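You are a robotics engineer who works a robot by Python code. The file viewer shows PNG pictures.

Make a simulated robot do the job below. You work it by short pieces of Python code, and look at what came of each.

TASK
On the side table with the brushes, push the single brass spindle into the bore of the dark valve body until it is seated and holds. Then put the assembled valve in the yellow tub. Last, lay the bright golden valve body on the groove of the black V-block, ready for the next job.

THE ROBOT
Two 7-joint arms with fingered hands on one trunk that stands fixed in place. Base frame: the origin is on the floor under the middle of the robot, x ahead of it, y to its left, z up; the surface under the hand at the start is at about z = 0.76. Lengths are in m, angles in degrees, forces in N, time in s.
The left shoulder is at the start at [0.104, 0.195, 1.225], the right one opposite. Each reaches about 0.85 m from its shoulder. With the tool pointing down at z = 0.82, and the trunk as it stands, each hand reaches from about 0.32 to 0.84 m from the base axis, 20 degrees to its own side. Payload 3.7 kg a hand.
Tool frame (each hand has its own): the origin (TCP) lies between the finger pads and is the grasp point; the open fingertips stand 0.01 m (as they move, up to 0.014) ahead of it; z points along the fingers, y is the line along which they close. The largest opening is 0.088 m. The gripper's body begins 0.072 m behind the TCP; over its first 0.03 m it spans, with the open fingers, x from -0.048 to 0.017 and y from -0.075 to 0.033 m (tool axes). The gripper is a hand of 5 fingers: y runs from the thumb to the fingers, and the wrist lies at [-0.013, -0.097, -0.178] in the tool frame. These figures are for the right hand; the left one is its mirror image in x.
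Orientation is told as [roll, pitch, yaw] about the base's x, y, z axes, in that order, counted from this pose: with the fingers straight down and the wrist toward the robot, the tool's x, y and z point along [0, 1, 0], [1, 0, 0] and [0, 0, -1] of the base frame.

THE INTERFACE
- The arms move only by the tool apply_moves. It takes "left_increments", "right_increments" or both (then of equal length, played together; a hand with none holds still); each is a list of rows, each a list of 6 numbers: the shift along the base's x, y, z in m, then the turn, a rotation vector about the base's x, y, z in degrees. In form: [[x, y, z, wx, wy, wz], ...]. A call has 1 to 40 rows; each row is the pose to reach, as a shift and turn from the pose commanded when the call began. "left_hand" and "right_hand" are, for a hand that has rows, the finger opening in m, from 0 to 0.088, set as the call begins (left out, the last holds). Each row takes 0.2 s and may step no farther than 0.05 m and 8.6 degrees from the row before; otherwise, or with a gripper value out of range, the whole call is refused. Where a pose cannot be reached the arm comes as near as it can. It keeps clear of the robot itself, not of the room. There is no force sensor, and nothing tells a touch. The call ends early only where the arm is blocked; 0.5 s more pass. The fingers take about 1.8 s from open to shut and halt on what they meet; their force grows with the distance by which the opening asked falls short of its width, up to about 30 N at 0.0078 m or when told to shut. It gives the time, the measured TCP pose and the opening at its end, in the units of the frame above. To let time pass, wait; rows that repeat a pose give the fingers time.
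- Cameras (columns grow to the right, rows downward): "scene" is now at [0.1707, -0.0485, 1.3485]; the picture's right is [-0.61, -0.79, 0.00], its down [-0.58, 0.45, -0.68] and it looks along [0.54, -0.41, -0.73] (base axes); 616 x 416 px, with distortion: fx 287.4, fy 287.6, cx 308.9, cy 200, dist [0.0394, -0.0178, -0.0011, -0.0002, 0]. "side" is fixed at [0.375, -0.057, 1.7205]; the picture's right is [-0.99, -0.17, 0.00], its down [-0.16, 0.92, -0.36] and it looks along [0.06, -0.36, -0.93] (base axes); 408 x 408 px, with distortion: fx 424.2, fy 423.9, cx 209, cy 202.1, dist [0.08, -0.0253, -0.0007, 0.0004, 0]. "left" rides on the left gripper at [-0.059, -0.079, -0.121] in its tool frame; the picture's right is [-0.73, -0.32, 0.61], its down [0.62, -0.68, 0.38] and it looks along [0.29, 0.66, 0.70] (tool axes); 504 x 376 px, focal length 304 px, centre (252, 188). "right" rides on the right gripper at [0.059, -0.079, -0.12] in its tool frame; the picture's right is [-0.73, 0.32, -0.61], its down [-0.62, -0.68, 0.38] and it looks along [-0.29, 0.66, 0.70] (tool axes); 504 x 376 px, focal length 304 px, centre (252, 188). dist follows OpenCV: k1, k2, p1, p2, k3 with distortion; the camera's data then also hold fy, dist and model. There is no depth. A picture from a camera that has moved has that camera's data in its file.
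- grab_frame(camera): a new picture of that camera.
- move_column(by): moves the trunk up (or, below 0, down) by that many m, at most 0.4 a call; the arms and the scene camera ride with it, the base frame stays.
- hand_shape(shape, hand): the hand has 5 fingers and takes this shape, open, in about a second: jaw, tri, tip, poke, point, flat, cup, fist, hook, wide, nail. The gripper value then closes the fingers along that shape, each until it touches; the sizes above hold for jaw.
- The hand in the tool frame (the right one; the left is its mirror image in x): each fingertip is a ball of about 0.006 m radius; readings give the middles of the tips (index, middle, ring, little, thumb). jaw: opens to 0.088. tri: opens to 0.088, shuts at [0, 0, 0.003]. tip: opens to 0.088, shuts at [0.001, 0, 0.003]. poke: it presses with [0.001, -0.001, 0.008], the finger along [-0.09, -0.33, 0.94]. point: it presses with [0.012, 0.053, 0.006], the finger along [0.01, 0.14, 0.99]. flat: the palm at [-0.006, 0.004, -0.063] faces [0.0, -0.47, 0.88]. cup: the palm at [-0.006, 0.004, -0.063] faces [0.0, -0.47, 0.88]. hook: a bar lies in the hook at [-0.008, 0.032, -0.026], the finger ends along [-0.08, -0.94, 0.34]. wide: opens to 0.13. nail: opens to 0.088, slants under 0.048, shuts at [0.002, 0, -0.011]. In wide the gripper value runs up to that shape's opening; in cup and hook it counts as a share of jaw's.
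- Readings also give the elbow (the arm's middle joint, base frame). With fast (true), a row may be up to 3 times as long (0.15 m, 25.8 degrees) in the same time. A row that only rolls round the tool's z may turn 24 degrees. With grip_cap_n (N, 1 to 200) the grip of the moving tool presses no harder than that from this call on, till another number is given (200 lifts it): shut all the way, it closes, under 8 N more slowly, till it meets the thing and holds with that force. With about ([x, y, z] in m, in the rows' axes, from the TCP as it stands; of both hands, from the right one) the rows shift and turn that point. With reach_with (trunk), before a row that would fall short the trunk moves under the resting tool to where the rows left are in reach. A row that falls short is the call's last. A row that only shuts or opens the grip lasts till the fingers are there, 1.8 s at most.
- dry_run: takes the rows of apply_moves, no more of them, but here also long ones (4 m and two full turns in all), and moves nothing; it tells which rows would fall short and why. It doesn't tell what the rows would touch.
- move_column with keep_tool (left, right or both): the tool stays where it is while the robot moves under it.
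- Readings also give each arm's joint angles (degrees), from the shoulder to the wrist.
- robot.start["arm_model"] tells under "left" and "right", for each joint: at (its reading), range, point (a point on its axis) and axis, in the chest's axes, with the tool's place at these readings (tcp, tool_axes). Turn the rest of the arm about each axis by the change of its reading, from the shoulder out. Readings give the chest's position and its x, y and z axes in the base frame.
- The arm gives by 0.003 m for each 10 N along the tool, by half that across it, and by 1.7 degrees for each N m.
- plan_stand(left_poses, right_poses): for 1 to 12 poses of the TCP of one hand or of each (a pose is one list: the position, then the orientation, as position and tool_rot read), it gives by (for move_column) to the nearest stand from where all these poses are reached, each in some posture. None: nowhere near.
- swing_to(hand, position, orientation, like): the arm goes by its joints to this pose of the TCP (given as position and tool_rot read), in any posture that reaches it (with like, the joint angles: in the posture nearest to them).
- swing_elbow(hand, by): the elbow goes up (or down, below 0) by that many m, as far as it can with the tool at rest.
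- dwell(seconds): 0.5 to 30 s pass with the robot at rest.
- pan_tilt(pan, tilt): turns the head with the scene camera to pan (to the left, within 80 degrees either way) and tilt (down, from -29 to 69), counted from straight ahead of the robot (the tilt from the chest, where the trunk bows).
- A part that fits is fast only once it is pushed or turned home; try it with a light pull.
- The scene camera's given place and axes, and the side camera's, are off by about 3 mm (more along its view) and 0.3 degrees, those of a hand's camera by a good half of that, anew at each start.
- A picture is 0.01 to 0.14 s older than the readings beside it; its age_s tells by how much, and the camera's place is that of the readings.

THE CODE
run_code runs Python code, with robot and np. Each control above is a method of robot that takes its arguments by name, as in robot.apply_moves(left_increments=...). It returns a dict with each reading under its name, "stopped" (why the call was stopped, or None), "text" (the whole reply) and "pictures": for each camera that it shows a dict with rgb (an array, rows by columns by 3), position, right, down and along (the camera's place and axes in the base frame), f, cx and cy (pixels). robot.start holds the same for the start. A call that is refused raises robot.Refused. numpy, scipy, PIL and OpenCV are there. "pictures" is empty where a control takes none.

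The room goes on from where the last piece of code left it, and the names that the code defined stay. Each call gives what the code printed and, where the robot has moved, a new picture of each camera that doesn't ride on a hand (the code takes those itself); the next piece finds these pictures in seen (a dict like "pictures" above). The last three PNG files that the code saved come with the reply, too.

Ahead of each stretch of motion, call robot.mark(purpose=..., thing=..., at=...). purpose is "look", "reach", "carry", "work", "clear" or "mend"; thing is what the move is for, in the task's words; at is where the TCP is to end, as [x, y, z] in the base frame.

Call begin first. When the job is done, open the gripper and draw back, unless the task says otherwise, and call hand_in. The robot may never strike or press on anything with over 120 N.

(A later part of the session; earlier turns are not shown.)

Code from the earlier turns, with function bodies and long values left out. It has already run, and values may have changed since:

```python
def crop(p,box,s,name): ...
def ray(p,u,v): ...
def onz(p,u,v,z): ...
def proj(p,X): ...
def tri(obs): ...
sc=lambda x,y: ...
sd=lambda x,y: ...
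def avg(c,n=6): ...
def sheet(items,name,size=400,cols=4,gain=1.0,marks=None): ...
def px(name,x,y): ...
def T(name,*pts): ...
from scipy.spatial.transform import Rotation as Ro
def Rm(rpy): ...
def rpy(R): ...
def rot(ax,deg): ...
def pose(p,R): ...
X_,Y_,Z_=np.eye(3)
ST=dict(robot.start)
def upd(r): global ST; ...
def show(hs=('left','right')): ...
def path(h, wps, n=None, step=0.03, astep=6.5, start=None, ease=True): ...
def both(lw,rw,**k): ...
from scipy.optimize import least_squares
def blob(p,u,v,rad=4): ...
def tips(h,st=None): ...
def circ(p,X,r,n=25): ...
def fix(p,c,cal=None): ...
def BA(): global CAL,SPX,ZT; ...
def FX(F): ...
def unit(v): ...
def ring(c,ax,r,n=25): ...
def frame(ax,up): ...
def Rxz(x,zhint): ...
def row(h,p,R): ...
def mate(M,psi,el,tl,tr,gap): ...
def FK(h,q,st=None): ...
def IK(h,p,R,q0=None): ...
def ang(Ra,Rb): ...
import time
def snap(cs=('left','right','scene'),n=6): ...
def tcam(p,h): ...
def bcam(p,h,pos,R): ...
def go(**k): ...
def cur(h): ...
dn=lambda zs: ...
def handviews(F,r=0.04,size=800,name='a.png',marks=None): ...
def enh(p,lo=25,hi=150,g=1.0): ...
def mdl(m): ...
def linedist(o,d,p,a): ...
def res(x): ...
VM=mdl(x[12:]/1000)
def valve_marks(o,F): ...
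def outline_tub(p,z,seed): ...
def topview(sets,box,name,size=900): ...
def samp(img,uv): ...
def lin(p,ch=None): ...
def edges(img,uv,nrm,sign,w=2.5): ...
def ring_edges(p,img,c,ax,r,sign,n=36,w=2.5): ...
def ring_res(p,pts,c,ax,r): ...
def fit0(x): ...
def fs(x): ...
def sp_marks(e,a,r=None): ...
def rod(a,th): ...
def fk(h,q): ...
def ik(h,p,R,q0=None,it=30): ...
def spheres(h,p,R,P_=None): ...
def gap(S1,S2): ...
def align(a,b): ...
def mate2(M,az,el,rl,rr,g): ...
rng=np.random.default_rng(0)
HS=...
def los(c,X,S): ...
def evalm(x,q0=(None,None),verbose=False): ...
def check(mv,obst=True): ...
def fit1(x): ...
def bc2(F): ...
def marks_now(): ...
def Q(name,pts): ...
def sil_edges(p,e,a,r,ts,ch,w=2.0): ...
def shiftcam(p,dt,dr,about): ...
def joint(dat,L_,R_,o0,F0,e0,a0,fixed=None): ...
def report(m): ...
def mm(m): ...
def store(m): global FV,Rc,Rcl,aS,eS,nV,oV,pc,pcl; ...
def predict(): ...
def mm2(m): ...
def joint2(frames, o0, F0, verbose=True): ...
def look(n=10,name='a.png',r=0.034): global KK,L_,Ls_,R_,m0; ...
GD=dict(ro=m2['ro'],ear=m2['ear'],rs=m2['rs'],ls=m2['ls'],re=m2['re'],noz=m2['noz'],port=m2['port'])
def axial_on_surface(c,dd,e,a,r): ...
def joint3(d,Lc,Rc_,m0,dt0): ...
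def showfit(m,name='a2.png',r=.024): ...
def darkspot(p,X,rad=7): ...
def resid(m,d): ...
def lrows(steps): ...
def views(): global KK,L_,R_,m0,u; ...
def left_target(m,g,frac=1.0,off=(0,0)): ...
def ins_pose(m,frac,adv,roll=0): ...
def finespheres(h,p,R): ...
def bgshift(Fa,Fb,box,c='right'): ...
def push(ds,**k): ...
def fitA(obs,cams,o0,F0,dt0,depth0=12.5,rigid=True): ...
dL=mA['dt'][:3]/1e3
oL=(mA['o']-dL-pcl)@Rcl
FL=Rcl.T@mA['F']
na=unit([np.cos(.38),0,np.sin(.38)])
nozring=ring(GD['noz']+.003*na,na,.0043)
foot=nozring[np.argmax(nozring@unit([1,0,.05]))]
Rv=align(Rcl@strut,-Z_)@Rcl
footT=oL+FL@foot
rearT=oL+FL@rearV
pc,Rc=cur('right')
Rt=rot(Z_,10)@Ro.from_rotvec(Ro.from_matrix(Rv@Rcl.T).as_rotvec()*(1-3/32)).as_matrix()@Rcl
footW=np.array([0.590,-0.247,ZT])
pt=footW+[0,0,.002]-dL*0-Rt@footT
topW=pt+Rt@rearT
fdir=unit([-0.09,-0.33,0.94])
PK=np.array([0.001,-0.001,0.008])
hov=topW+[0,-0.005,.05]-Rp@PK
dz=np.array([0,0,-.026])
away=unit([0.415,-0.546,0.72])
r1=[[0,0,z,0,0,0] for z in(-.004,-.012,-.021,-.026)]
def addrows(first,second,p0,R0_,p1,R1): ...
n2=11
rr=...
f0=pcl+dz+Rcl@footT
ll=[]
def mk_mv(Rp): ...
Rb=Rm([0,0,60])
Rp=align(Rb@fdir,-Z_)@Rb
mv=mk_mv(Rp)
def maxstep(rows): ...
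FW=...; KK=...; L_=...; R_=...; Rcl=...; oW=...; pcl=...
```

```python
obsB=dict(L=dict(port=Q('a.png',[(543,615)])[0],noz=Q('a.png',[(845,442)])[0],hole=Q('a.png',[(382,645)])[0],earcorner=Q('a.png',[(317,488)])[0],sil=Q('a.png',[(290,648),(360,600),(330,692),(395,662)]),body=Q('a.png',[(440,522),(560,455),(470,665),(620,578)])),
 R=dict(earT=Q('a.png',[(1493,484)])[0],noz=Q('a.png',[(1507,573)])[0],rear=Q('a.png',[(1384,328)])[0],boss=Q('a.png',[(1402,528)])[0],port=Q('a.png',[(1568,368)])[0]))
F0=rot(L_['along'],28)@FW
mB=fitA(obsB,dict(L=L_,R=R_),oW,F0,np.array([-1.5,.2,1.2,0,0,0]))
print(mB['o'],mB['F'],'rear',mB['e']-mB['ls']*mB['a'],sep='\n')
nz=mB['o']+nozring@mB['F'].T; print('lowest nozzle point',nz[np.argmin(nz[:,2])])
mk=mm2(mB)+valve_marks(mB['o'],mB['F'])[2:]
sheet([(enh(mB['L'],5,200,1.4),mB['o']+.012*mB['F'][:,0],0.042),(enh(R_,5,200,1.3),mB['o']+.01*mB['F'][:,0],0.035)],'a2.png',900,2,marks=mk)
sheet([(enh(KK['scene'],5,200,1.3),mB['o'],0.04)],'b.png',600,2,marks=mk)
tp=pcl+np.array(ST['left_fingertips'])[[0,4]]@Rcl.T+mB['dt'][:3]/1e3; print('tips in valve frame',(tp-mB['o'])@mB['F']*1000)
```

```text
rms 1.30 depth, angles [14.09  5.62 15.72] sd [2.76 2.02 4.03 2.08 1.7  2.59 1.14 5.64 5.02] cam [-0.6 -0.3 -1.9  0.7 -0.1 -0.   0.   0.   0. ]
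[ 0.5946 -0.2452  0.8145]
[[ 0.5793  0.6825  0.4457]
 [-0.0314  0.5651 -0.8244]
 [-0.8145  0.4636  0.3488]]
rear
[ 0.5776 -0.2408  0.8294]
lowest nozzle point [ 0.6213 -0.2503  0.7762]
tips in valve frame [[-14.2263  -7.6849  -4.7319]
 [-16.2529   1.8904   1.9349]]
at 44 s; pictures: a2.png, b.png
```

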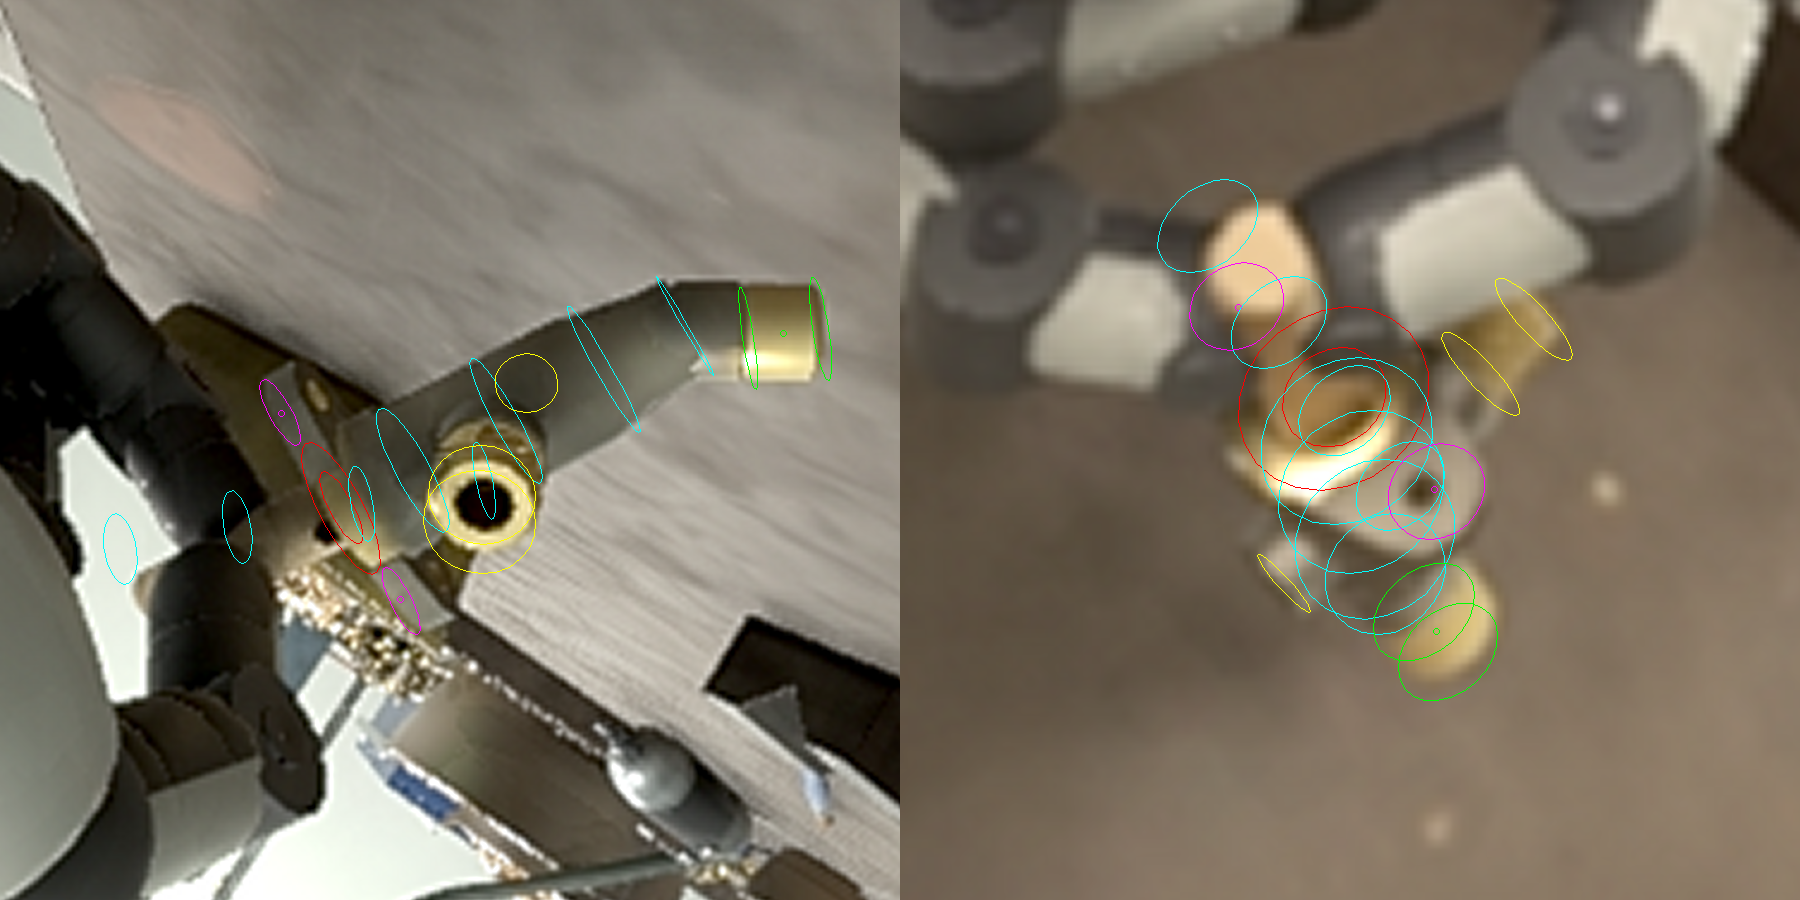

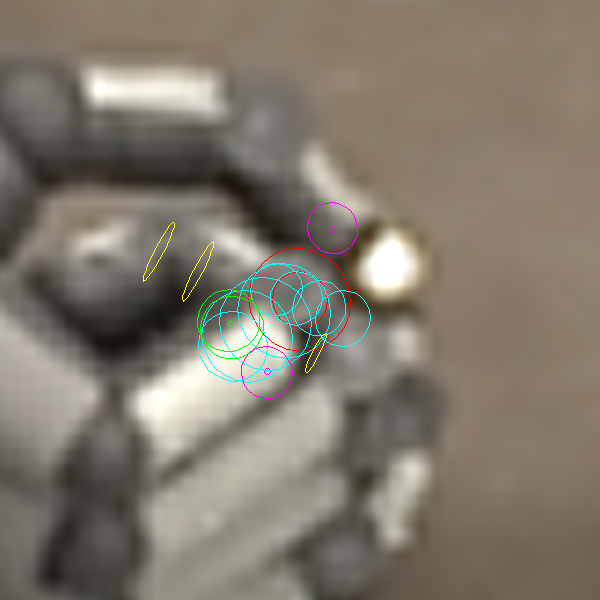

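```python
def fitA(obs,cams,o0,F0,dt0,depth0=12.4,wa=.7):
    def un(x):
        o=o0+x[:3]/1e3; F=Ro.from_rotvec(x[3:6],degrees=True).as_matrix()@F0; a=unit(F@[1,np.radians(x[7]),np.radians(x[8])])
        m=dict(GD,o=o,F=F,a=a,e=o+a*x[6]/1e3,dt=x[9:15]); m.update(cams)
        if 'L' in cams: m['L']=shiftcam(cams['L'],x[9:12]/1e3,np.radians(x[12:15]),o0)
        if 'S' in cams: m['S']=shiftcam(cams['S'],x[15:18]/1e3,np.zeros(3),o0)
        return m
    def res(x,full):
        m=un(x);o,F=m['o'],m['F'];r=[]
        for k,q in obs.items():
            p=m[k]; W=2 if k=='S' else 1
            for n,X,w in(('earB',o-F[:,2]*m['ear'],1),('earT',o+F[:,2]*m['ear'],1),('earBb',o+F@[.0036,0,-m['ear']],1),('earTb',o+F@[.0036,0,m['ear']],1),('noz',o+F@m['noz'],.7),('port',o+F@m['port'],.7),('boss',o+F@[.02,-.0088,0],.3),('rear',m['e']-m['ls']*m['a'],.4)):
                if n in q: r+=list((proj(p,X)[0]-q[n])*w*W)
            if 'earcorner' in q:
                ce=o-F[:,2]*m['ear']; n_=unit(np.cross(ce-p['position'],F[:,0])); n_*=-np.sign(n_@F[:,2]); r+=list((proj(p,ce+n_*m['re'])[0]-q['earcorner'])*.8)
            if full:
                if 'hole' in q: r.append((axial_on_surface(*ray(p,*q['hole']),m['e'],m['a'],m['rs'])-m['hole'])*2000)
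                for uv in q.get('sil',[]): r.append((linedist(*ray(p,*uv),m['e'],m['a'])-m['rs'])*2000)
                for uv in q.get('body',[]): r.append((linedist(*ray(p,*uv),o,F[:,0])-.0065)*1000)
        r+=list((m['dt']-dt0)*[.3,.3,.3,1,1,1])+list(x[15:18]*.4)+list(x[7:9]*wa)+list(x[:6]*.003)+[(x[6]-depth0)*(.01 if full else 3)]
        return np.array(r)
    s=least_squares(res,np.r_[np.zeros(6),depth0,0,0,dt0,0,0,0],args=(False,)); s=least_squares(res,s.x,args=(True,))
    sd=np.sqrt(np.diag(np.linalg.inv(s.jac.T@s.jac))*max(.04,np.mean(s.fun**2)*1.5))
    print('rms %.2f'%np.sqrt(np.mean(s.fun**2)),'depth, angles',s.x[6:9].round(2),'sd',sd[:9].round(2),'cam',s.x[9:].round(1)); return un(s.x)
obsB['S']=dict(rear=Q('b.png',[(388,263)])[0]); obsB['L']['earBb']=Q('a2.png',[(318,395)])[0]
mB=fitA(obsB,dict(L=L_,R=R_,S=KK['scene']),mB['o'],mB['F'],np.array([-1.5,.2,1.2,0,0,0]))
print(mB['o'],mB['F'],'rear',mB['e']-mB['ls']*mB['a'],sep='\n')
nz=mB['o']+nozring@mB['F'].T; print('lowest nozzle point',nz[np.argmin(nz[:,2])])
mk=mm2(mB)+valve_marks(mB['o'],mB['F'])[2:]
sheet([(enh(mB['L'],5,200,1.4),mB['o']+.012*mB['F'][:,0],0.042),(enh(R_,5,200,1.3),mB['o']+.01*mB['F'][:,0],0.035)],'a3.png',900,2,marks=mk)
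tp=pcl+np.array(ST['left_fingertips'])[[0,4]]@Rcl.T+mB['dt'][:3]/1e3; print('tips in valve frame',(tp-mB['o'])@mB['F']*1000,'axis in tool',mB['F'][:,0]@Rcl)
```

```text
rms 0.52 depth, angles [12.67  0.3  -0.53] sd [0.93 0.67 1.36 0.88 0.61 0.94 0.4  0.84 0.79] cam [-1.4  0.5  1.4  0.1 -0.7 -0.3  0.7  0.7  0.2]
[ 0.5921 -0.2465  0.817 ]
[[ 0.5952  0.6707  0.4427]
 [-0.0203  0.5632 -0.826 ]
 [-0.8033  0.4827  0.3488]]
rear
[ 0.5775 -0.2463  0.8366]
lowest nozzle point [ 0.6196 -0.251   0.7792]
tips in valve frame [[-14.1892  -4.7069  -5.4172]
 [-15.9897   4.9308   1.2245]] axis in tool [-0.9849 -0.1517  0.0835]
at 44 s; pictures: a3.png
```

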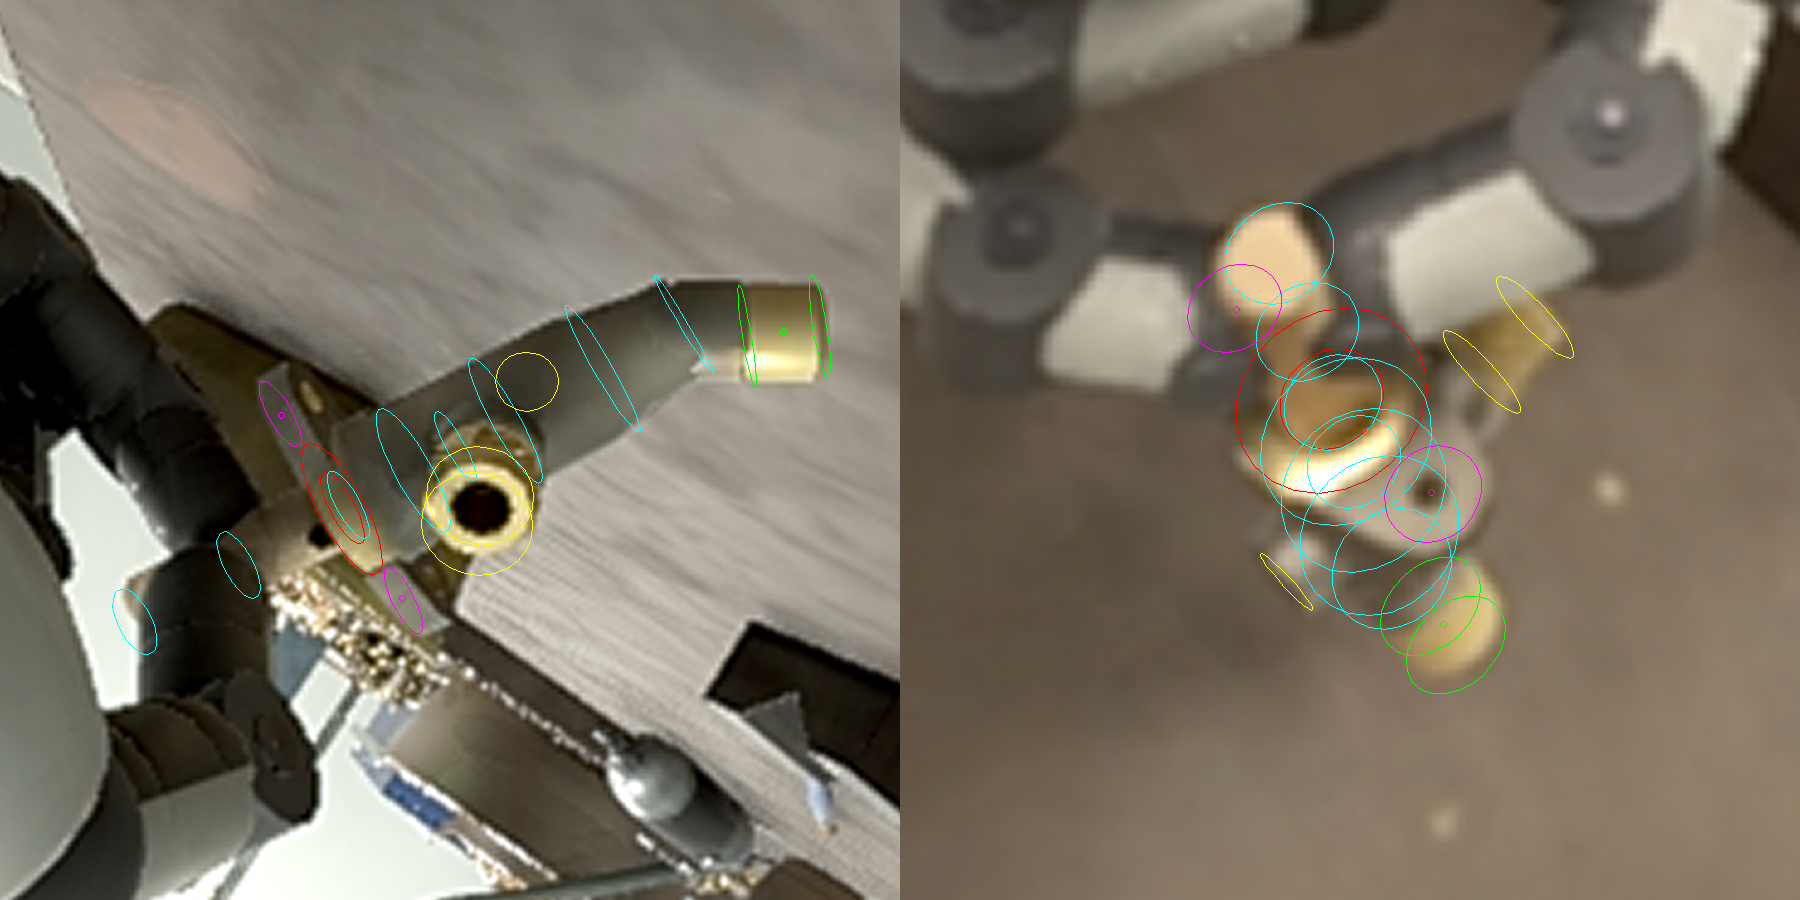

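```python
pcl,Rcl=cur('left'); pc,Rc=cur('right'); dL=mB['dt'][:3]/1e3
oL=(mB['o']-dL-pcl)@Rcl; FL=Rcl.T@mB['F']
endV=GD['noz']+.003*na; print('nozzle end',endV)
nzV=endV+.0015*unit(foot-endV); rearV=np.array([.0125-GD['ls'],0,0]); Ls=np.linalg.norm(nzV-rearV); print(Ls)
midT=oL+FL@((nzV+rearV)/2); sT=FL@unit(nzV-rearV)
HO=np.array([(0,.043,.002,.007),(.002,.047,-.012,.008),(.004,.05,-.03,.009),(.006,.044,-.05,.01),(.006,.036,-.07,.012),(0,-.044,.002,.008),(0,-.048,-.014,.008),(0,-.046,-.032,.011),(0,-.04,-.05,.016),(-.003,-.035,-.07,.02),(-.02,.01,-.045,.022)]+[tuple(s) for s in HS[10:]])
def sph_open(p,R,P_=None):
    S=HO.copy(); S[:,:3]=p+S[:,:3]@R.T
    if P_ is not None: S=np.vstack([S]+[np.r_[P_[5]+(P_[3]-P_[5])*t,r] for t,r in((.15,.045),(.3,.045),(.5,.06),(.7,.065),(1,.06))])
    return S
def poseX(x,sgn):
    RL=Ro.from_rotvec(x[3:6]*3,degrees=True).as_matrix()@Rcl; mid=x[:3]/100; pL=mid-RL@midT; y=sgn*RL@sT
    zl=RL[:,2]-y*(RL[:,2]@y); z=rot(y,x[6]*3)@unit(zl); RR=np.array([np.cross(y,z),y,z]).T
    return (pL,RL),(mid-RR@[0,0,.001],RR)
def costX(x,sgn,q0=(None,None),verbose=False):
    a,b=poseX(x,sgn); ql,e1,ml,Pl=ik('left',*a,q0[0],12); qr,e2,mr,Pr=ik('right',*b,q0[1],12)
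    S1=spheres('left',*a,Pl);S2=sph_open(*b,Pr); gp=gap(S1[2:4].tolist()+S1[6:].tolist() and np.vstack([S1[2:4],S1[6:]]),np.delete(S2,[0,5],0)); gf=gap(finespheres('left',*a)[2:],S2[:9])
    low=min((S1[:,2]-S1[:,3]).min(),(S2[:,2]-S2[:,3]).min()); M=x[:3]/100; edge=(M[0]-.68-M[1])/1.414; rim=(0.49-M[0]-M[1])/1.414; h=lambda v:max(v,0)
    tl_,tr_=ang(a[1],Rcl),ang(b[1],Rc); Rtub=align(b[1][:,2],-Z_)@b[1]
    cost=.6*tl_+.5*tr_+.3*ang(Rtub,b[1])+3*h(15-ml)+3*h(15-mr)+5000*(e1+e2)+4000*h(.015-gp)+6000*h(.004-gf)+3000*h(.797-low)+2000*(h(.08-edge)+h(.07-rim))+300*h(M[2]-.82)
    if verbose: print(round(cost),sgn,M.round(3),(x[3:]*3).round(),'turn',round(tl_),round(tr_),'marg',round(ml),round(mr),'gap',round(gp,3),round(gf,3),'low',round(low,3),'y',b[1][:,1].round(2),'z',b[1][:,2].round(2),ql.round(),qr.round())
    return cost,ql,qr
t0=time.time(); res_=[]
while time.time()-t0<35:
    x=np.r_[rng.uniform(55,61),rng.uniform(-30,-23),rng.uniform(82,87),rng.normal(0,15,3),rng.choice([-1,1])*rng.uniform(25,60)]; sg=rng.choice([-1,1])
    a,b=poseX(x,sg)
    if b[1][2,2]>0 or ang(b[1],Rc)>130: continue
    c,ql,qr=costX(x,sg); res_.append((c,sg,x,(ql,qr)))
res_.sort(key=lambda r:r[0]); print(len(res_))
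for sg in(1,-1):
    for r_ in[r for r in res_ if r[1]==sg][:3]: costX(r_[2],sg,r_[3],True)
```

```text
nozzle end [0.0456 0.0006 0.0057]
0.07096786914280707
1977
109 1 [ 0.561 -0.291  0.831] [  8. -52. -32. 111.] turn 62 92 marg 12 17 gap 0.02 0.008 low 0.808 y [ 0.88 -0.47 -0.06] z [ 0.32  0.69 -0.65] [ 109.  -11. -100.   69.  105.  -63.  150.] [ 74.  92. -85. 127.  -9. -20. 153.]
117 1 [ 0.585 -0.25   0.84 ] [ 15. -30. -28. 134.] turn 43 108 marg 12 21 gap 0.023 0.008 low 0.808 y [ 0.86 -0.28 -0.42] z [ 0.18  0.95 -0.26] [109. -11. -99.  56. 122. -78. 151.] [ 86.  84. -95. 115.  18.   6. 151.]
114 1 [ 0.591 -0.283  0.833] [  9. -37. -11. 152.] turn 39 101 marg 12 35 gap 0.025 0.008 low 0.796 y [ 0.95 -0.14 -0.26] z [ 0.1   0.99 -0.13] [ 111.   -8. -106.   68.  123.  -50.  160.] [ 69.  81. -81. 100.  24.  29. 137.]
91 -1 [ 0.566 -0.283  0.856] [ -30.  -15.   -2. -171.] turn 33 85 marg 22 15 gap 0.024 0.009 low 0.807 y [-0.79  0.41  0.45] z [ 0.14  0.84 -0.52] [ 82.  -1. -76.  63. 135. -61. 130.] [ 82.  63. -73.  71. -23. 100.  21.]
97 -1 [ 0.573 -0.259  0.858] [ -19.  -21.  -24. -118.] turn 37 77 marg 16 16 gap 0.011 0.009 low 0.819 y [-0.71  0.56  0.42] z [-0.1   0.51 -0.85] [ 94.  -7. -83.  50. 132. -82. 126.] [ 95.  58. -81.  76. -38.  99.  51.]
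98 -1 [ 0.592 -0.252  0.831] [ -14.  -29.  -33. -136.] turn 45 78 marg 11 34 gap 0.023 0.009 low 0.798 y [-0.72  0.61  0.34] z [ 0.31  0.71 -0.63] [ 98. -12. -88.  38. 127. -87. 117.] [ 79.  64. -70.  81. -29.  81.  27.]
at 44 s; pictures: none, as the robot has not moved
```

```python
show()
from PIL import Image
for c in ['scene','side','left','right']:
    p=robot.grab_frame(camera=c)
    print(c, p.keys() if isinstance(p,dict) else type(p))
```

```text
t 44.0 stopped None
left [0.5806, -0.2562, 0.8254] [81.1, 27.7, 171.3] 0.0002 nail J [91.8, -4.5, -84.5, 50.6, 134.2, -71.0, 157.9] elb [0.4848, 0.1364, 0.9789]
right [0.5864, -0.2545, 0.8906] [5.3, -19.4, 59.2] 0.0 tri J [92.7, 81.7, -78.9, 111.1, -48.9, 38.1, 122.5] elb [0.2624, -0.5203, 1.093]
scene dict_keys(['stopped', 'text', 'taken', 'pictures'])
side dict_keys(['stopped', 'text', 'taken', 'pictures'])
left dict_keys(['stopped', 'text', 'taken', 'pictures'])
right dict_keys(['stopped', 'text', 'taken', 'pictures'])
at 44 s; pictures: none, as the robot has not moved
```

```python
F=snap(('left','right','scene','side'),4)
W=Image.new('RGB',(1232,832+376*2))
W.paste(Image.fromarray(F['scene']['rgb'].astype(np.uint8)).resize((1232,832),Image.BICUBIC),(0,0))
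W=W.crop((0,0,1232,832)); W.save('a.png')
W=Image.new('RGB',(1512,564))
W.paste(Image.fromarray(F['left']['rgb'].astype(np.uint8)).resize((756,564),Image.BICUBIC),(0,0))
W.paste(Image.fromarray(F['right']['rgb'].astype(np.uint8)).resize((756,564),Image.BICUBIC),(756,0)); W.save('b.png')
Image.fromarray(F['side']['rgb'].astype(np.uint8)).resize((1020,1020),Image.BICUBIC).save('c.png')
print(GD); print(VM if 'VM' in globals() else None)
print(robot.start.keys())
```

```text
{'ro': np.float64(0.006937150075375353), 'ear': np.float64(0.01082144045248708), 'rs': 0.0036, 'ls': np.float64(0.0371481898183151), 're': np.float64(0.003667629920147804), 'noz': array([0.0428, 0.0006, 0.0046]), 'port': array([0.016 , 0.0188, 0.0003]), 'hole': np.float64(0.014741874827808027)}
{'bore': array([0., 0., 0.]), 'earT': array([0.   , 0.   , 0.011]), 'earB': array([-0.   , -0.   , -0.011]), 'boss': array([ 0.02  , -0.0084,  0.0001]), 'port': array([0.015 , 0.0149, 0.0014]), 'noz': array([0.0428, 0.0006, 0.0046])}
dict_keys(['stopped', 'text', 'time_s', 'left_position', 'left_tool_rot', 'left_grip_width', 'left_shape', 'left_fingertips', 'left_joint angles', 'left_elbow', 'right_position', 'right_tool_rot', 'right_grip_width', 'right_shape', 'right_fingertips', 'right_joint angles', 'right_elbow', 'trunk travel left (down, up)', 'chest position', 'chest axes', 'head pan, tilt', 'pictures', 'arm_model'])
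at 44 s; pictures: a.png, b.png, c.png
```

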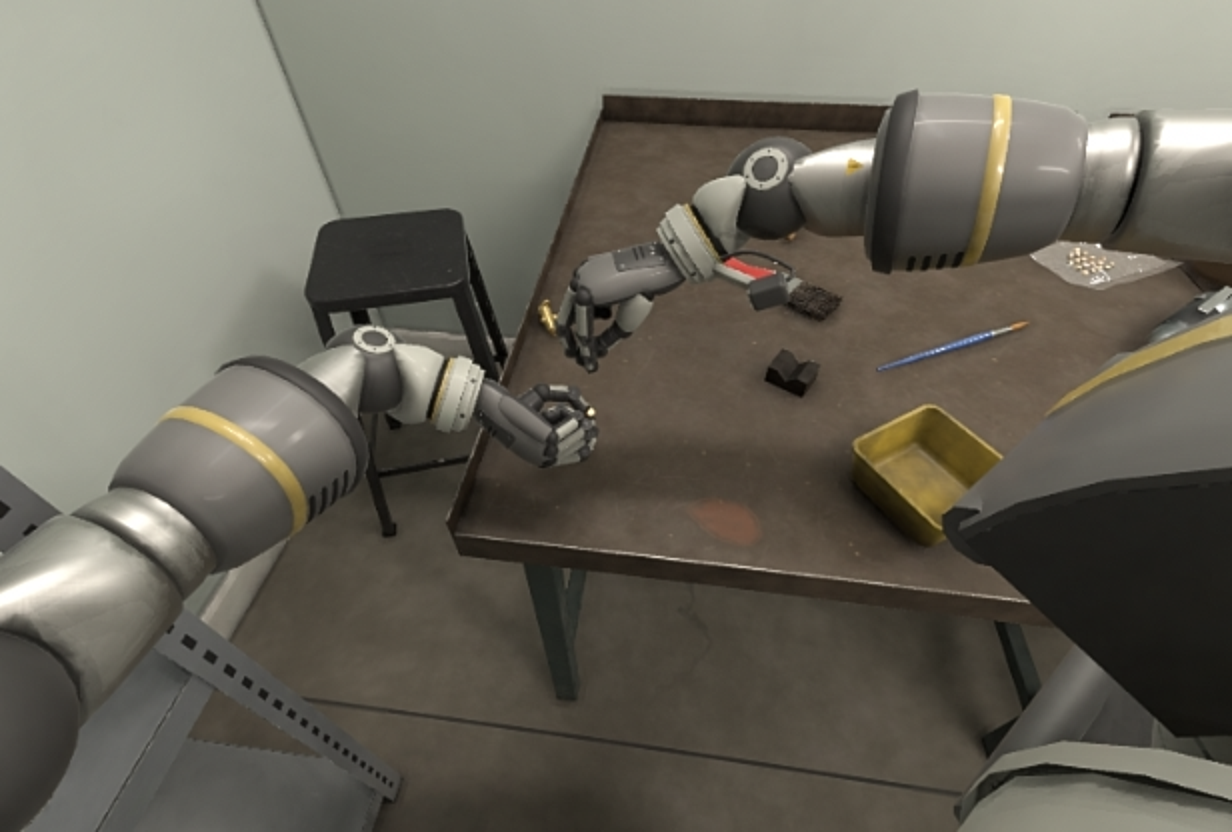

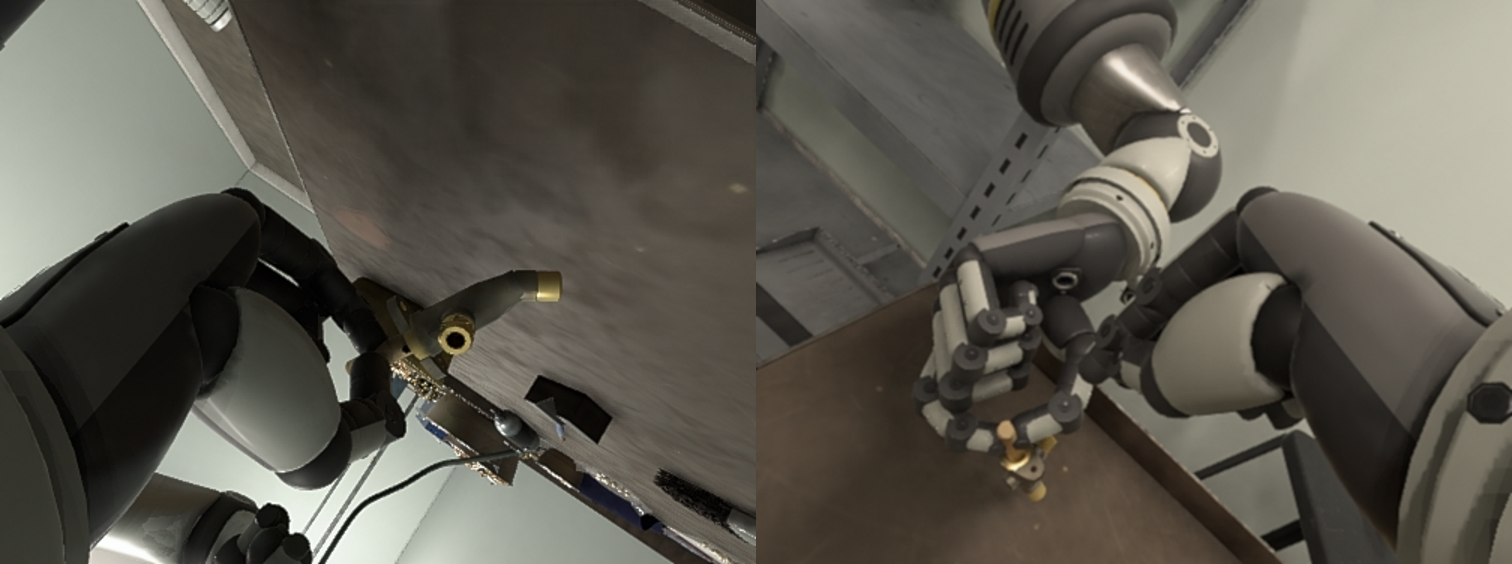

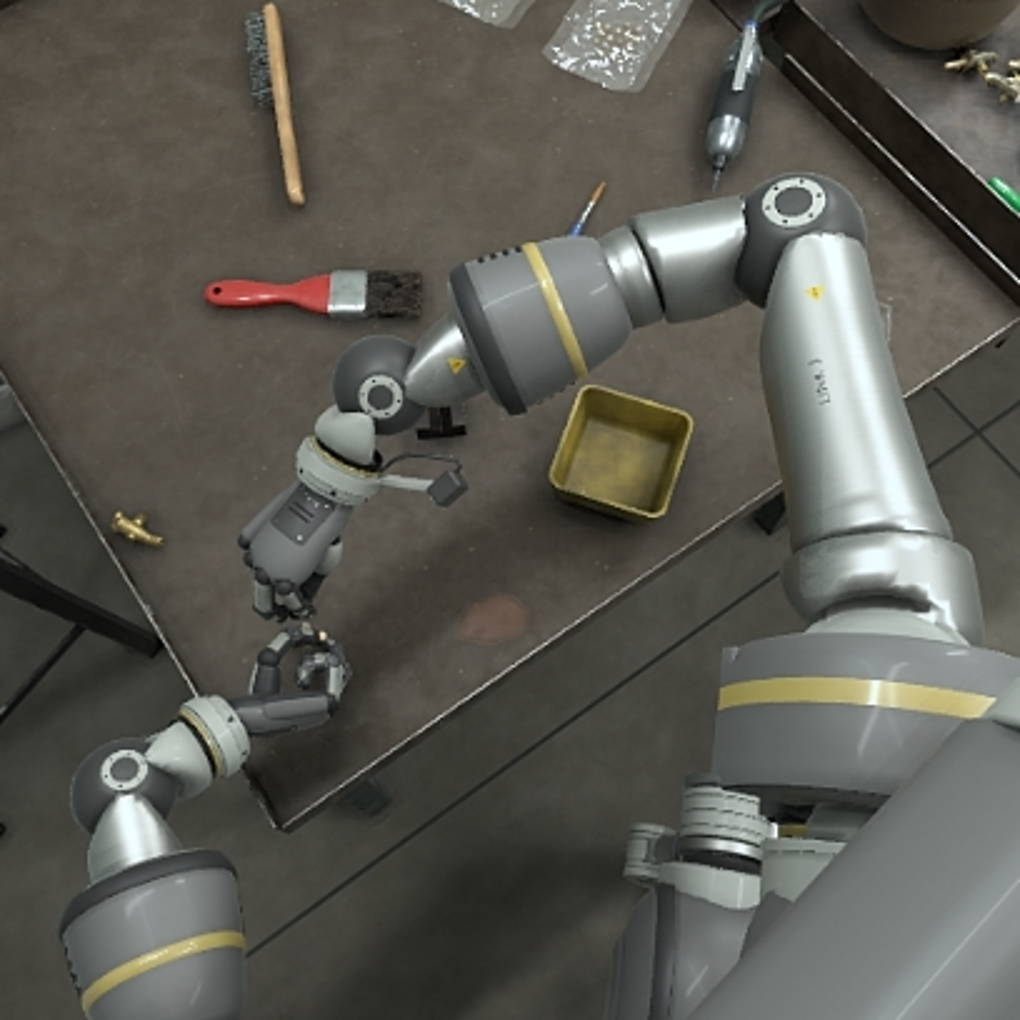

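```python
from scipy.optimize import minimize
import time
print(HO.round(3)); print(HS.round(3))
print(midT,sT)
seeds=[(-1,[56.6,-28.3,85.6,-10,-5,-.7,-57]),(-1,[59.2,-25.2,83.1,-14/3,-29/3,-11,-136/3]),(1,[56.1,-29.1,83.1,8/3,-52/3,-32/3,37])]
best=[]
for sg,x0 in seeds:
    t0=time.time(); x0=np.array(x0,float)
    c,ql,qr=costX(x0,sg,verbose=True)
    s=minimize(lambda x:costX(x,sg,(ql,qr))[0],x0,method='Nelder-Mead',options=dict(maxfev=350,initial_simplex=np.vstack([x0,x0+np.eye(7)*2.5])))
    costX(s.x,sg,(ql,qr),True); costX(s.x,sg,verbose=True); best.append((sg,s.x)); print(time.time()-t0)
```

```text
[[ 0.     0.043  0.002  0.007]
 [ 0.002  0.047 -0.012  0.008]
 [ 0.004  0.05  -0.03   0.009]
 [ 0.006  0.044 -0.05   0.01 ]
 [ 0.006  0.036 -0.07   0.012]
 [ 0.    -0.044  0.002  0.008]
 [ 0.    -0.048 -0.014  0.008]
 [ 0.    -0.046 -0.032  0.011]
 [ 0.    -0.04  -0.05   0.016]
 [-0.003 -0.035 -0.07   0.02 ]
 [-0.02   0.01  -0.045  0.022]
 [-0.014  0.    -0.085  0.03 ]
 [-0.014 -0.035 -0.105  0.033]
 [-0.013 -0.06  -0.135  0.042]
 [-0.013 -0.097 -0.178  0.047]
 [ 0.065 -0.088 -0.13   0.025]
 [ 0.03  -0.08  -0.135  0.018]]
[[ 0.    -0.022 -0.012  0.009]
 [ 0.    -0.028 -0.028  0.009]
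 [ 0.    -0.033 -0.045  0.014]
 [-0.003 -0.035 -0.07   0.02 ]
 [ 0.009  0.014 -0.01   0.007]
 [ 0.009  0.022 -0.02   0.008]
 [ 0.008  0.031 -0.04   0.009]
 [ 0.008  0.035 -0.055  0.01 ]
 [ 0.006  0.035 -0.07   0.012]
 [-0.025  0.01  -0.05   0.02 ]
 [-0.014  0.    -0.085  0.03 ]
 [-0.014 -0.035 -0.105  0.033]
 [-0.013 -0.06  -0.135  0.042]
 [-0.013 -0.097 -0.178  0.047]
 [ 0.065 -0.088 -0.13   0.025]
 [ 0.03  -0.08  -0.135  0.018]]
[-0.0266 -0.0076 -0.0065] [-0.9726 -0.1985  0.1212]
91 -1 [ 0.566 -0.283  0.856] [ -30.  -15.   -2. -171.] turn 34 85 marg 21 15 gap 0.024 0.009 low 0.806 y [-0.78  0.42  0.45] z [ 0.15  0.84 -0.53] [ 81.  -2. -75.  62. 135. -63. 129.] [ 80.  63. -70.  72. -24. 100.  22.]
70 -1 [ 0.514 -0.28   0.832] [ -21.   -7.  -21. -124.] turn 31 72 marg 15 15 gap 0.015 0.009 low 0.797 y [-0.6   0.55  0.58] z [-0.22  0.59 -0.78] [ 87.  -8. -82.  53. 135. -81. 133.] [ 87.  64. -82.  79. -31. 100.  50.]
72 -1 [ 0.514 -0.28   0.832] [ -21.   -7.  -21. -124.] turn 31 72 marg 15 14 gap 0.015 0.009 low 0.797 y [-0.6   0.55  0.58] z [-0.22  0.59 -0.78] [ 86.  -8. -82.  53. 135. -81. 133.] [ 85.  63. -78.  79. -33. 101.  52.]
5.453324556350708
99 -1 [ 0.592 -0.252  0.831] [ -14.  -29.  -33. -136.] turn 46 78 marg 10 35 gap 0.023 0.009 low 0.798 y [-0.72  0.62  0.33] z [ 0.32  0.71 -0.63] [ 97. -13. -87.  38. 126. -88. 116.] [ 79.  65. -70.  81. -29.  80.  26.]
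70 -1 [ 0.541 -0.253  0.833] [ -22.   -5.  -18. -134.] turn 29 71 marg 18 18 gap 0.022 0.009 low 0.797 y [-0.59  0.54  0.6 ] z [-0.15  0.66 -0.74] [ 86.  -5. -79.  51. 136. -85. 132.] [ 86.  60. -79.  76. -28.  97.  49.]
70 -1 [ 0.541 -0.253  0.833] [ -22.   -5.  -18. -134.] turn 29 71 marg 18 17 gap 0.022 0.009 low 0.797 y [-0.59  0.54  0.6 ] z [-0.15  0.66 -0.74] [ 85.  -5. -79.  51. 136. -85. 133.] [ 84.  60. -76.  76. -29.  98.  50.]
5.530489683151245
108 1 [ 0.561 -0.291  0.831] [  8. -52. -32. 111.] turn 62 92 marg 13 17 gap 0.02 0.008 low 0.807 y [ 0.88 -0.47 -0.06] z [ 0.32  0.69 -0.65] [ 109.  -10. -101.   69.  106.  -62.  150.] [ 73.  92. -83. 127.  -9. -20. 153.]
63 1 [ 0.619 -0.29   0.822] [  2. -28.  -1.  92.] turn 28 75 marg 16 40 gap 0.015 0.008 low 0.797 y [ 0.92 -0.05 -0.4 ] z [-0.38  0.22 -0.9 ] [ 99.  -7. -94.  59. 122. -52. 156.] [ 91.  67. -73. 104.  76. -68.  45.]
1145 1 [ 0.619 -0.29   0.822] [  2. -28.  -1.  92.] turn 28 75 marg 16 0 gap 0.015 0.008 low 0.797 y [ 0.92 -0.05 -0.4 ] z [-0.38  0.22 -0.9 ] [100.  -7. -95.  59. 124. -51. 155.] [ 102.   70.  -87.  108. -106.   58.  172.]
5.880444288253784
at 44 s; pictures: none, as the robot has not moved
```

```python
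sg,xb=best[1]
(pLx,RLx),(pRx,RRx)=poseX(xb,sg)
print(pLx,rpy(RLx),pRx,rpy(RRx))
pl,Rl=cur('left');pr,Rr=cur('right')
ql,_,_,Pl=ik('left',pl,Rl);qr,_,_,Pr=ik('right',pr,Rr)
print('open gap here',gap(spheres('left',pl,Rl,Pl),sph_open(pr,Rr,Pr)))
def asm(p,R):
    o=p+R@oL; Fv=R@FL
    pts=[(-.024,0,0,.004),(-.016,0,0,.004),(-.008,0,0,.004),(0,0,0,.008),(0,0,.011,.004),(0,0,-.011,.004),(.01,0,0,.007),(.02,0,0,.007),(.016,.015,0,.005),(.03,0,0,.006),(.043,0,.0046,.005)]
    return np.array([np.r_[o+Fv@q[:3],q[3]] for q in pts])
def check2(mv):
    pl0,Rl0=cur('left');pr0,Rr0=cur('right'); ql=qr=None; out=[]
    n=len(mv.get('left_increments',mv.get('right_increments')))
    for a,b in zip(mv.get('left_increments',[[0]*6]*n),mv.get('right_increments',[[0]*6]*n)):
        A_=(pl0+a[:3],Ro.from_rotvec(a[3:],degrees=True).as_matrix()@Rl0);B_=(pr0+b[:3],Ro.from_rotvec(b[3:],degrees=True).as_matrix()@Rr0)
        ql,e1,ml,Pl=ik('left',*A_,ql,8);qr,e2,mr,Pr=ik('right',*B_,qr,8)
        S1=spheres('left',*A_,Pl);S2=sph_open(*B_,Pr); S3=asm(*A_)
        print('gap %.3f asm %.3f low %.3f %.3f %.3f'%(gap(S1,S2),gap(S3,S2),(S1[:,2]-S1[:,3]).min(),(S2[:,2]-S2[:,3]).min(),(S3[:,2]-S3[:,3]).min()),ql.round(),qr.round(),round(e1+e2,4))
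    print([l for l in robot.dry_run(**mv)['text'].split('\n') if 'fingertips' not in l])
pre=pRx-RRx[:,2]*.035
mv=both([(pLx,RLx)],[(pre,RRx)])
check2(mv)
for yaw in (127,37,-53):
    Rt=Rm([0,0,yaw]); pt=np.array([.35,-.475,.78]); q,e,m,_=ik('right',pt,Rt,[85,60,-78,76,-29,98,50]); print(yaw,q.round(),round(e,4),round(m), round(ang(Rt,RRx)))
```

```text
[ 0.5191 -0.2463  0.8499] [105.8635  36.73   166.296 ] [ 0.5408 -0.2533  0.8333] [-22.5625 -37.1976 137.6043]
open gap here 0.02823582766974165
gap 0.028 asm 0.046 low 0.801 0.865 0.778 [ 92.  -4. -86.  50. 137. -71. 156.] [ 92.  81. -79. 110. -46.  40. 118.] 0.0
gap 0.029 asm 0.045 low 0.801 0.862 0.780 [ 92.  -4. -87.  51. 138. -71. 154.] [ 91.  81. -78. 108. -41.  43. 111.] 0.0
gap 0.030 asm 0.045 low 0.801 0.858 0.782 [ 92.  -4. -86.  51. 138. -72. 152.] [ 89.  80. -77. 105. -35.  47. 101.] 0.0
gap 0.031 asm 0.044 low 0.800 0.854 0.784 [ 91.  -4. -85.  51. 138. -73. 150.] [ 88.  79. -76. 102. -31.  52.  94.] 0.0
gap 0.031 asm 0.041 low 0.800 0.849 0.787 [ 90.  -4. -84.  51. 137. -74. 148.] [ 87.  77. -76.  99. -29.  58.  87.] 0.0
gap 0.030 asm 0.038 low 0.799 0.846 0.789 [ 89.  -4. -83.  51. 137. -76. 146.] [ 86.  75. -75.  95. -27.  64.  81.] 0.0
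gap 0.031 asm 0.037 low 0.798 0.842 0.792 [ 89.  -4. -82.  51. 137. -77. 144.] [ 85.  74. -75.  92. -26.  69.  76.] 0.0
gap 0.030 asm 0.037 low 0.798 0.838 0.794 [ 88.  -4. -81.  51. 136. -79. 143.] [ 85.  72. -74.  89. -25.  75.  72.] 0.0
gap 0.027 asm 0.035 low 0.798 0.835 0.797 [ 87.  -4. -80.  51. 136. -80. 141.] [ 85.  70. -74.  86. -25.  81.  68.] 0.0
gap 0.023 asm 0.031 low 0.798 0.831 0.800 [ 87.  -5. -79.  51. 135. -81. 139.] [ 85.  68. -74.  83. -26.  86.  63.] 0.0
gap 0.020 asm 0.028 low 0.798 0.828 0.802 [ 86.  -5. -79.  51. 135. -83. 137.] [ 86.  65. -75.  80. -26.  92.  59.] 0.0
gap 0.018 asm 0.025 low 0.797 0.826 0.805 [ 86.  -5. -78.  51. 135. -84. 135.] [ 86.  64. -76.  77. -27.  97.  55.] 0.0
gap 0.017 asm 0.024 low 0.797 0.824 0.807 [ 85.  -5. -78.  51. 135. -85. 133.] [ 88.  62. -77.  75. -27. 100.  52.] 0.0
gap 0.017 asm 0.023 low 0.797 0.823 0.808 [ 85.  -6. -78.  51. 135. -85. 133.] [ 89.  62. -79.  74. -27. 101.  50.] 0.0
['every row is in reach']
127 [ 79. 100. -87. 102. -61.  79.  44.] 0.0 36 43
37 [ 68. 116. -96. 115. -12.  23.  69.] 0.0 29 100
-53 [  99.  117. -119.  139. -164.   59.  -72.] 0.0129 0 177
at 44 s; pictures: scene, side
```

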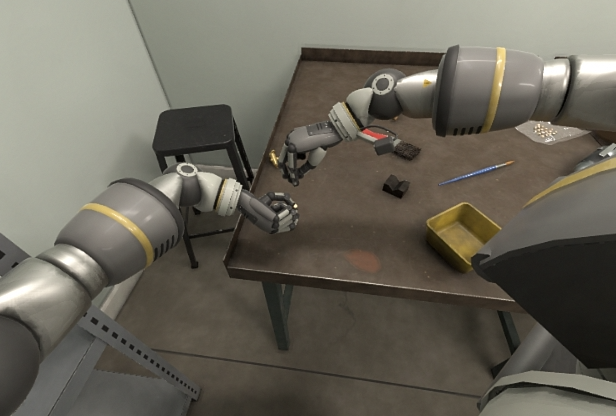

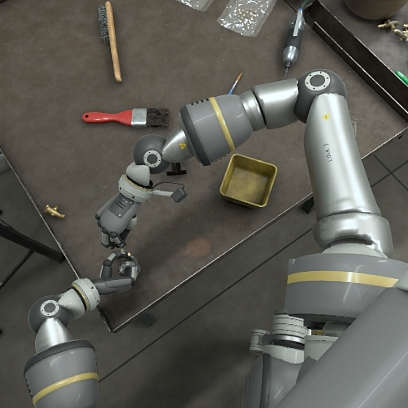

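```python
robot.mark(purpose='reach',thing='brass spindle and dark valve body, by their two ends',at=[float(v) for v in pRx])
r=upd(robot.hand_shape(shape='tip',hand='right'))
print(ST['right_fingertips'],ST['right_grip_width'])
r=go(**mv); show()
print(ST['right_fingertips'],ST['right_grip_width'],ST['left_grip_width'])
F=snap(('left','right','scene'),6); L_,R_=bc2(F)
pl,Rl=cur('left'); oP=pl+Rl@oL; FP=Rl@FL; midP=pl+Rl@midT
mk=valve_marks(oP,FP)
sheet([(L_,midP,.06),(R_,midP,.06),(F['scene'],midP,.07)],'a.png',size=600,cols=3,gain=1.4)
sheet([(L_,midP,.06),(R_,midP,.06),(F['scene'],midP,.07)],'b.png',size=600,cols=3,gain=1.4,marks=mk+[(midP+s*.0355*Rl@sT,'white') for s in(1,-1)])
```

```text
[[0.0011, 0.0479, 0.0028], [-0.0078, -0.0031, -0.0376], [-0.0218, -0.0054, -0.05], [-0.0309, -0.0067, -0.0553], [-0.0013, -0.0435, 0.0028]] 0.0771
t 48.3 stopped None
left [0.5188, -0.2453, 0.85] [106.1, 36.8, 166.4] 0.0002 nail J [86.0, -5.4, -80.0, 50.4, 137.6, -84.5, 131.8] elb [0.4734, 0.1355, 0.9482]
right [0.5467, -0.277, 0.8587] [-22.6, -37.3, 137.7] 0.0772 tip J [86.4, 61.4, -75.7, 74.1, -28.2, 101.9, 50.9] elb [0.3505, -0.475, 1.0328]
[[0.0, 0.0488, 0.0015], [-0.0083, -0.0035, -0.039], [-0.021, -0.0064, -0.0462], [-0.0303, -0.0079, -0.0515], [0.0001, -0.0497, 0.0006]] 0.0772 0.0002
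at 49 s; pictures: scene, side, a.png, b.png
```

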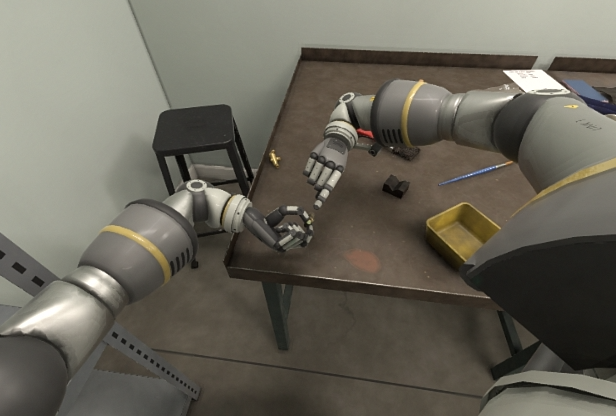

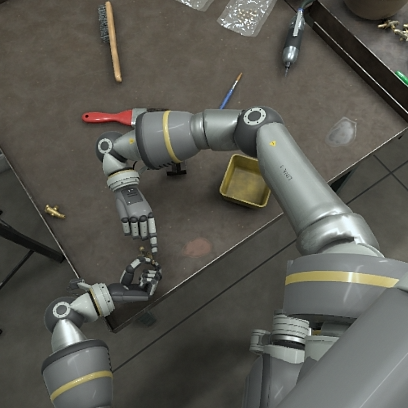

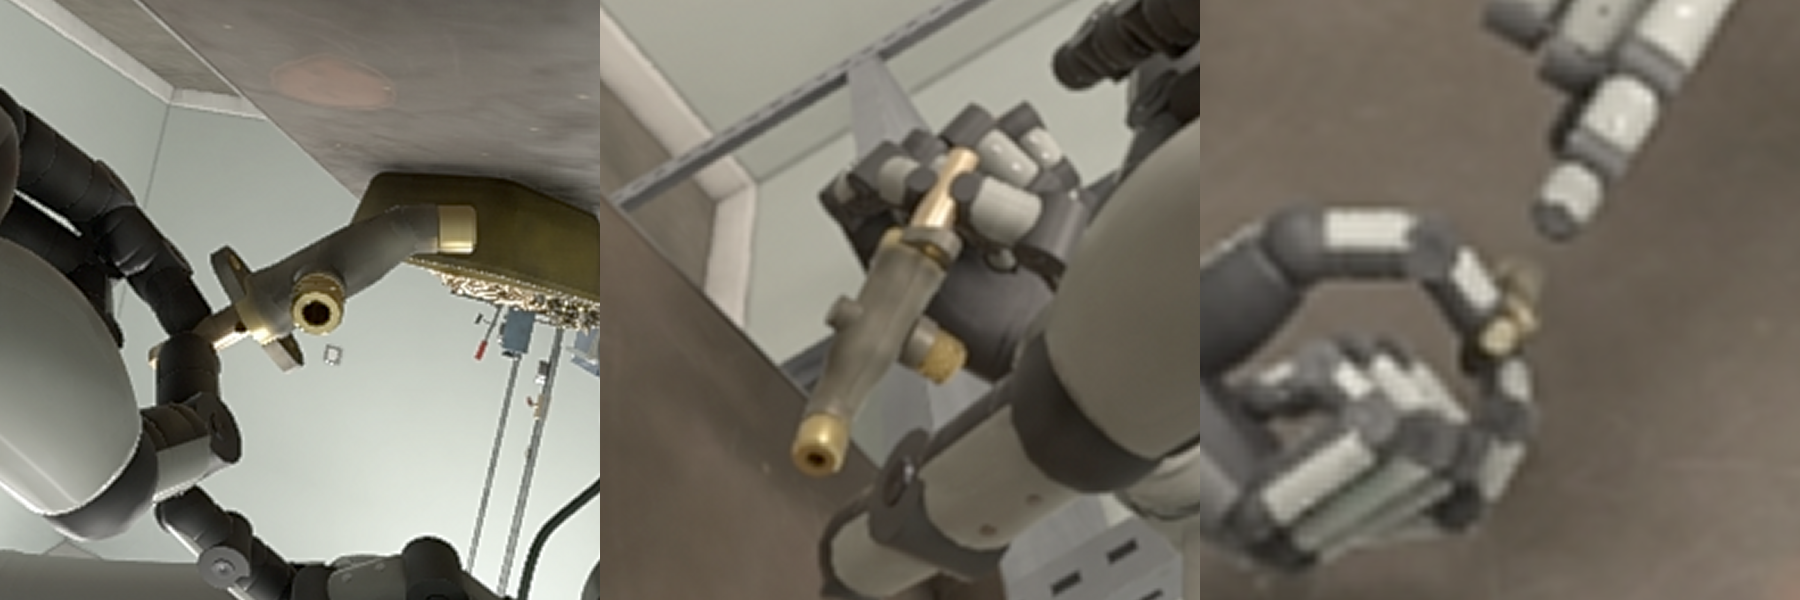

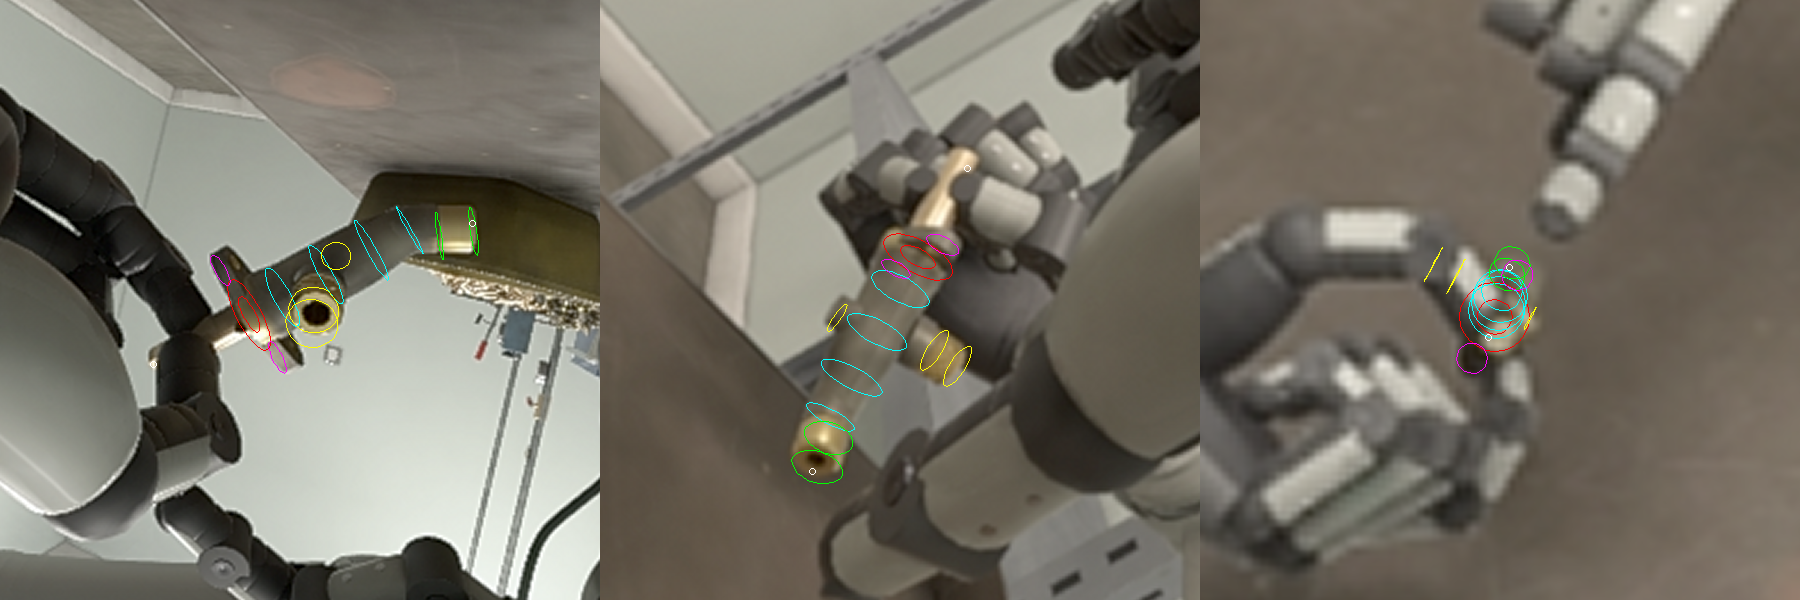

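```python
print(robot.start['right_grip_width'],robot.start['right_fingertips'])
e1=midP-.0355*Rl@sT; e2=midP+.0355*Rl@sT
sheet([(L_,e1,.02),(R_,e1,.02),(F['scene'],e1,.025),(L_,e2,.02),(R_,e2,.02),(L_,oP,.02)],'a.png',size=500,cols=3,gain=1.4)
pr,Rr=cur('right'); tips=np.array(ST['right_fingertips'])@Rr.T+pr
mk=[(ring(tips[i],unit(tips[i]-c['position']),.006),'red') for i in(0,4) for c in (R_,)]
sheet([(R_,pr,.075),(F['scene'],pr,.075)],'b.png',size=800,cols=2,gain=1.4,marks=mk)
```

```text
0.0878 [[0.0054, 0.0496, 0.0019], [-0.0089, 0.0497, 0.0032], [-0.0233, 0.0502, -0.0002], [-0.0363, 0.0479, -0.0158], [0.0003, -0.0498, 0.0015]]
at 49 s; pictures: a.png, b.png
```

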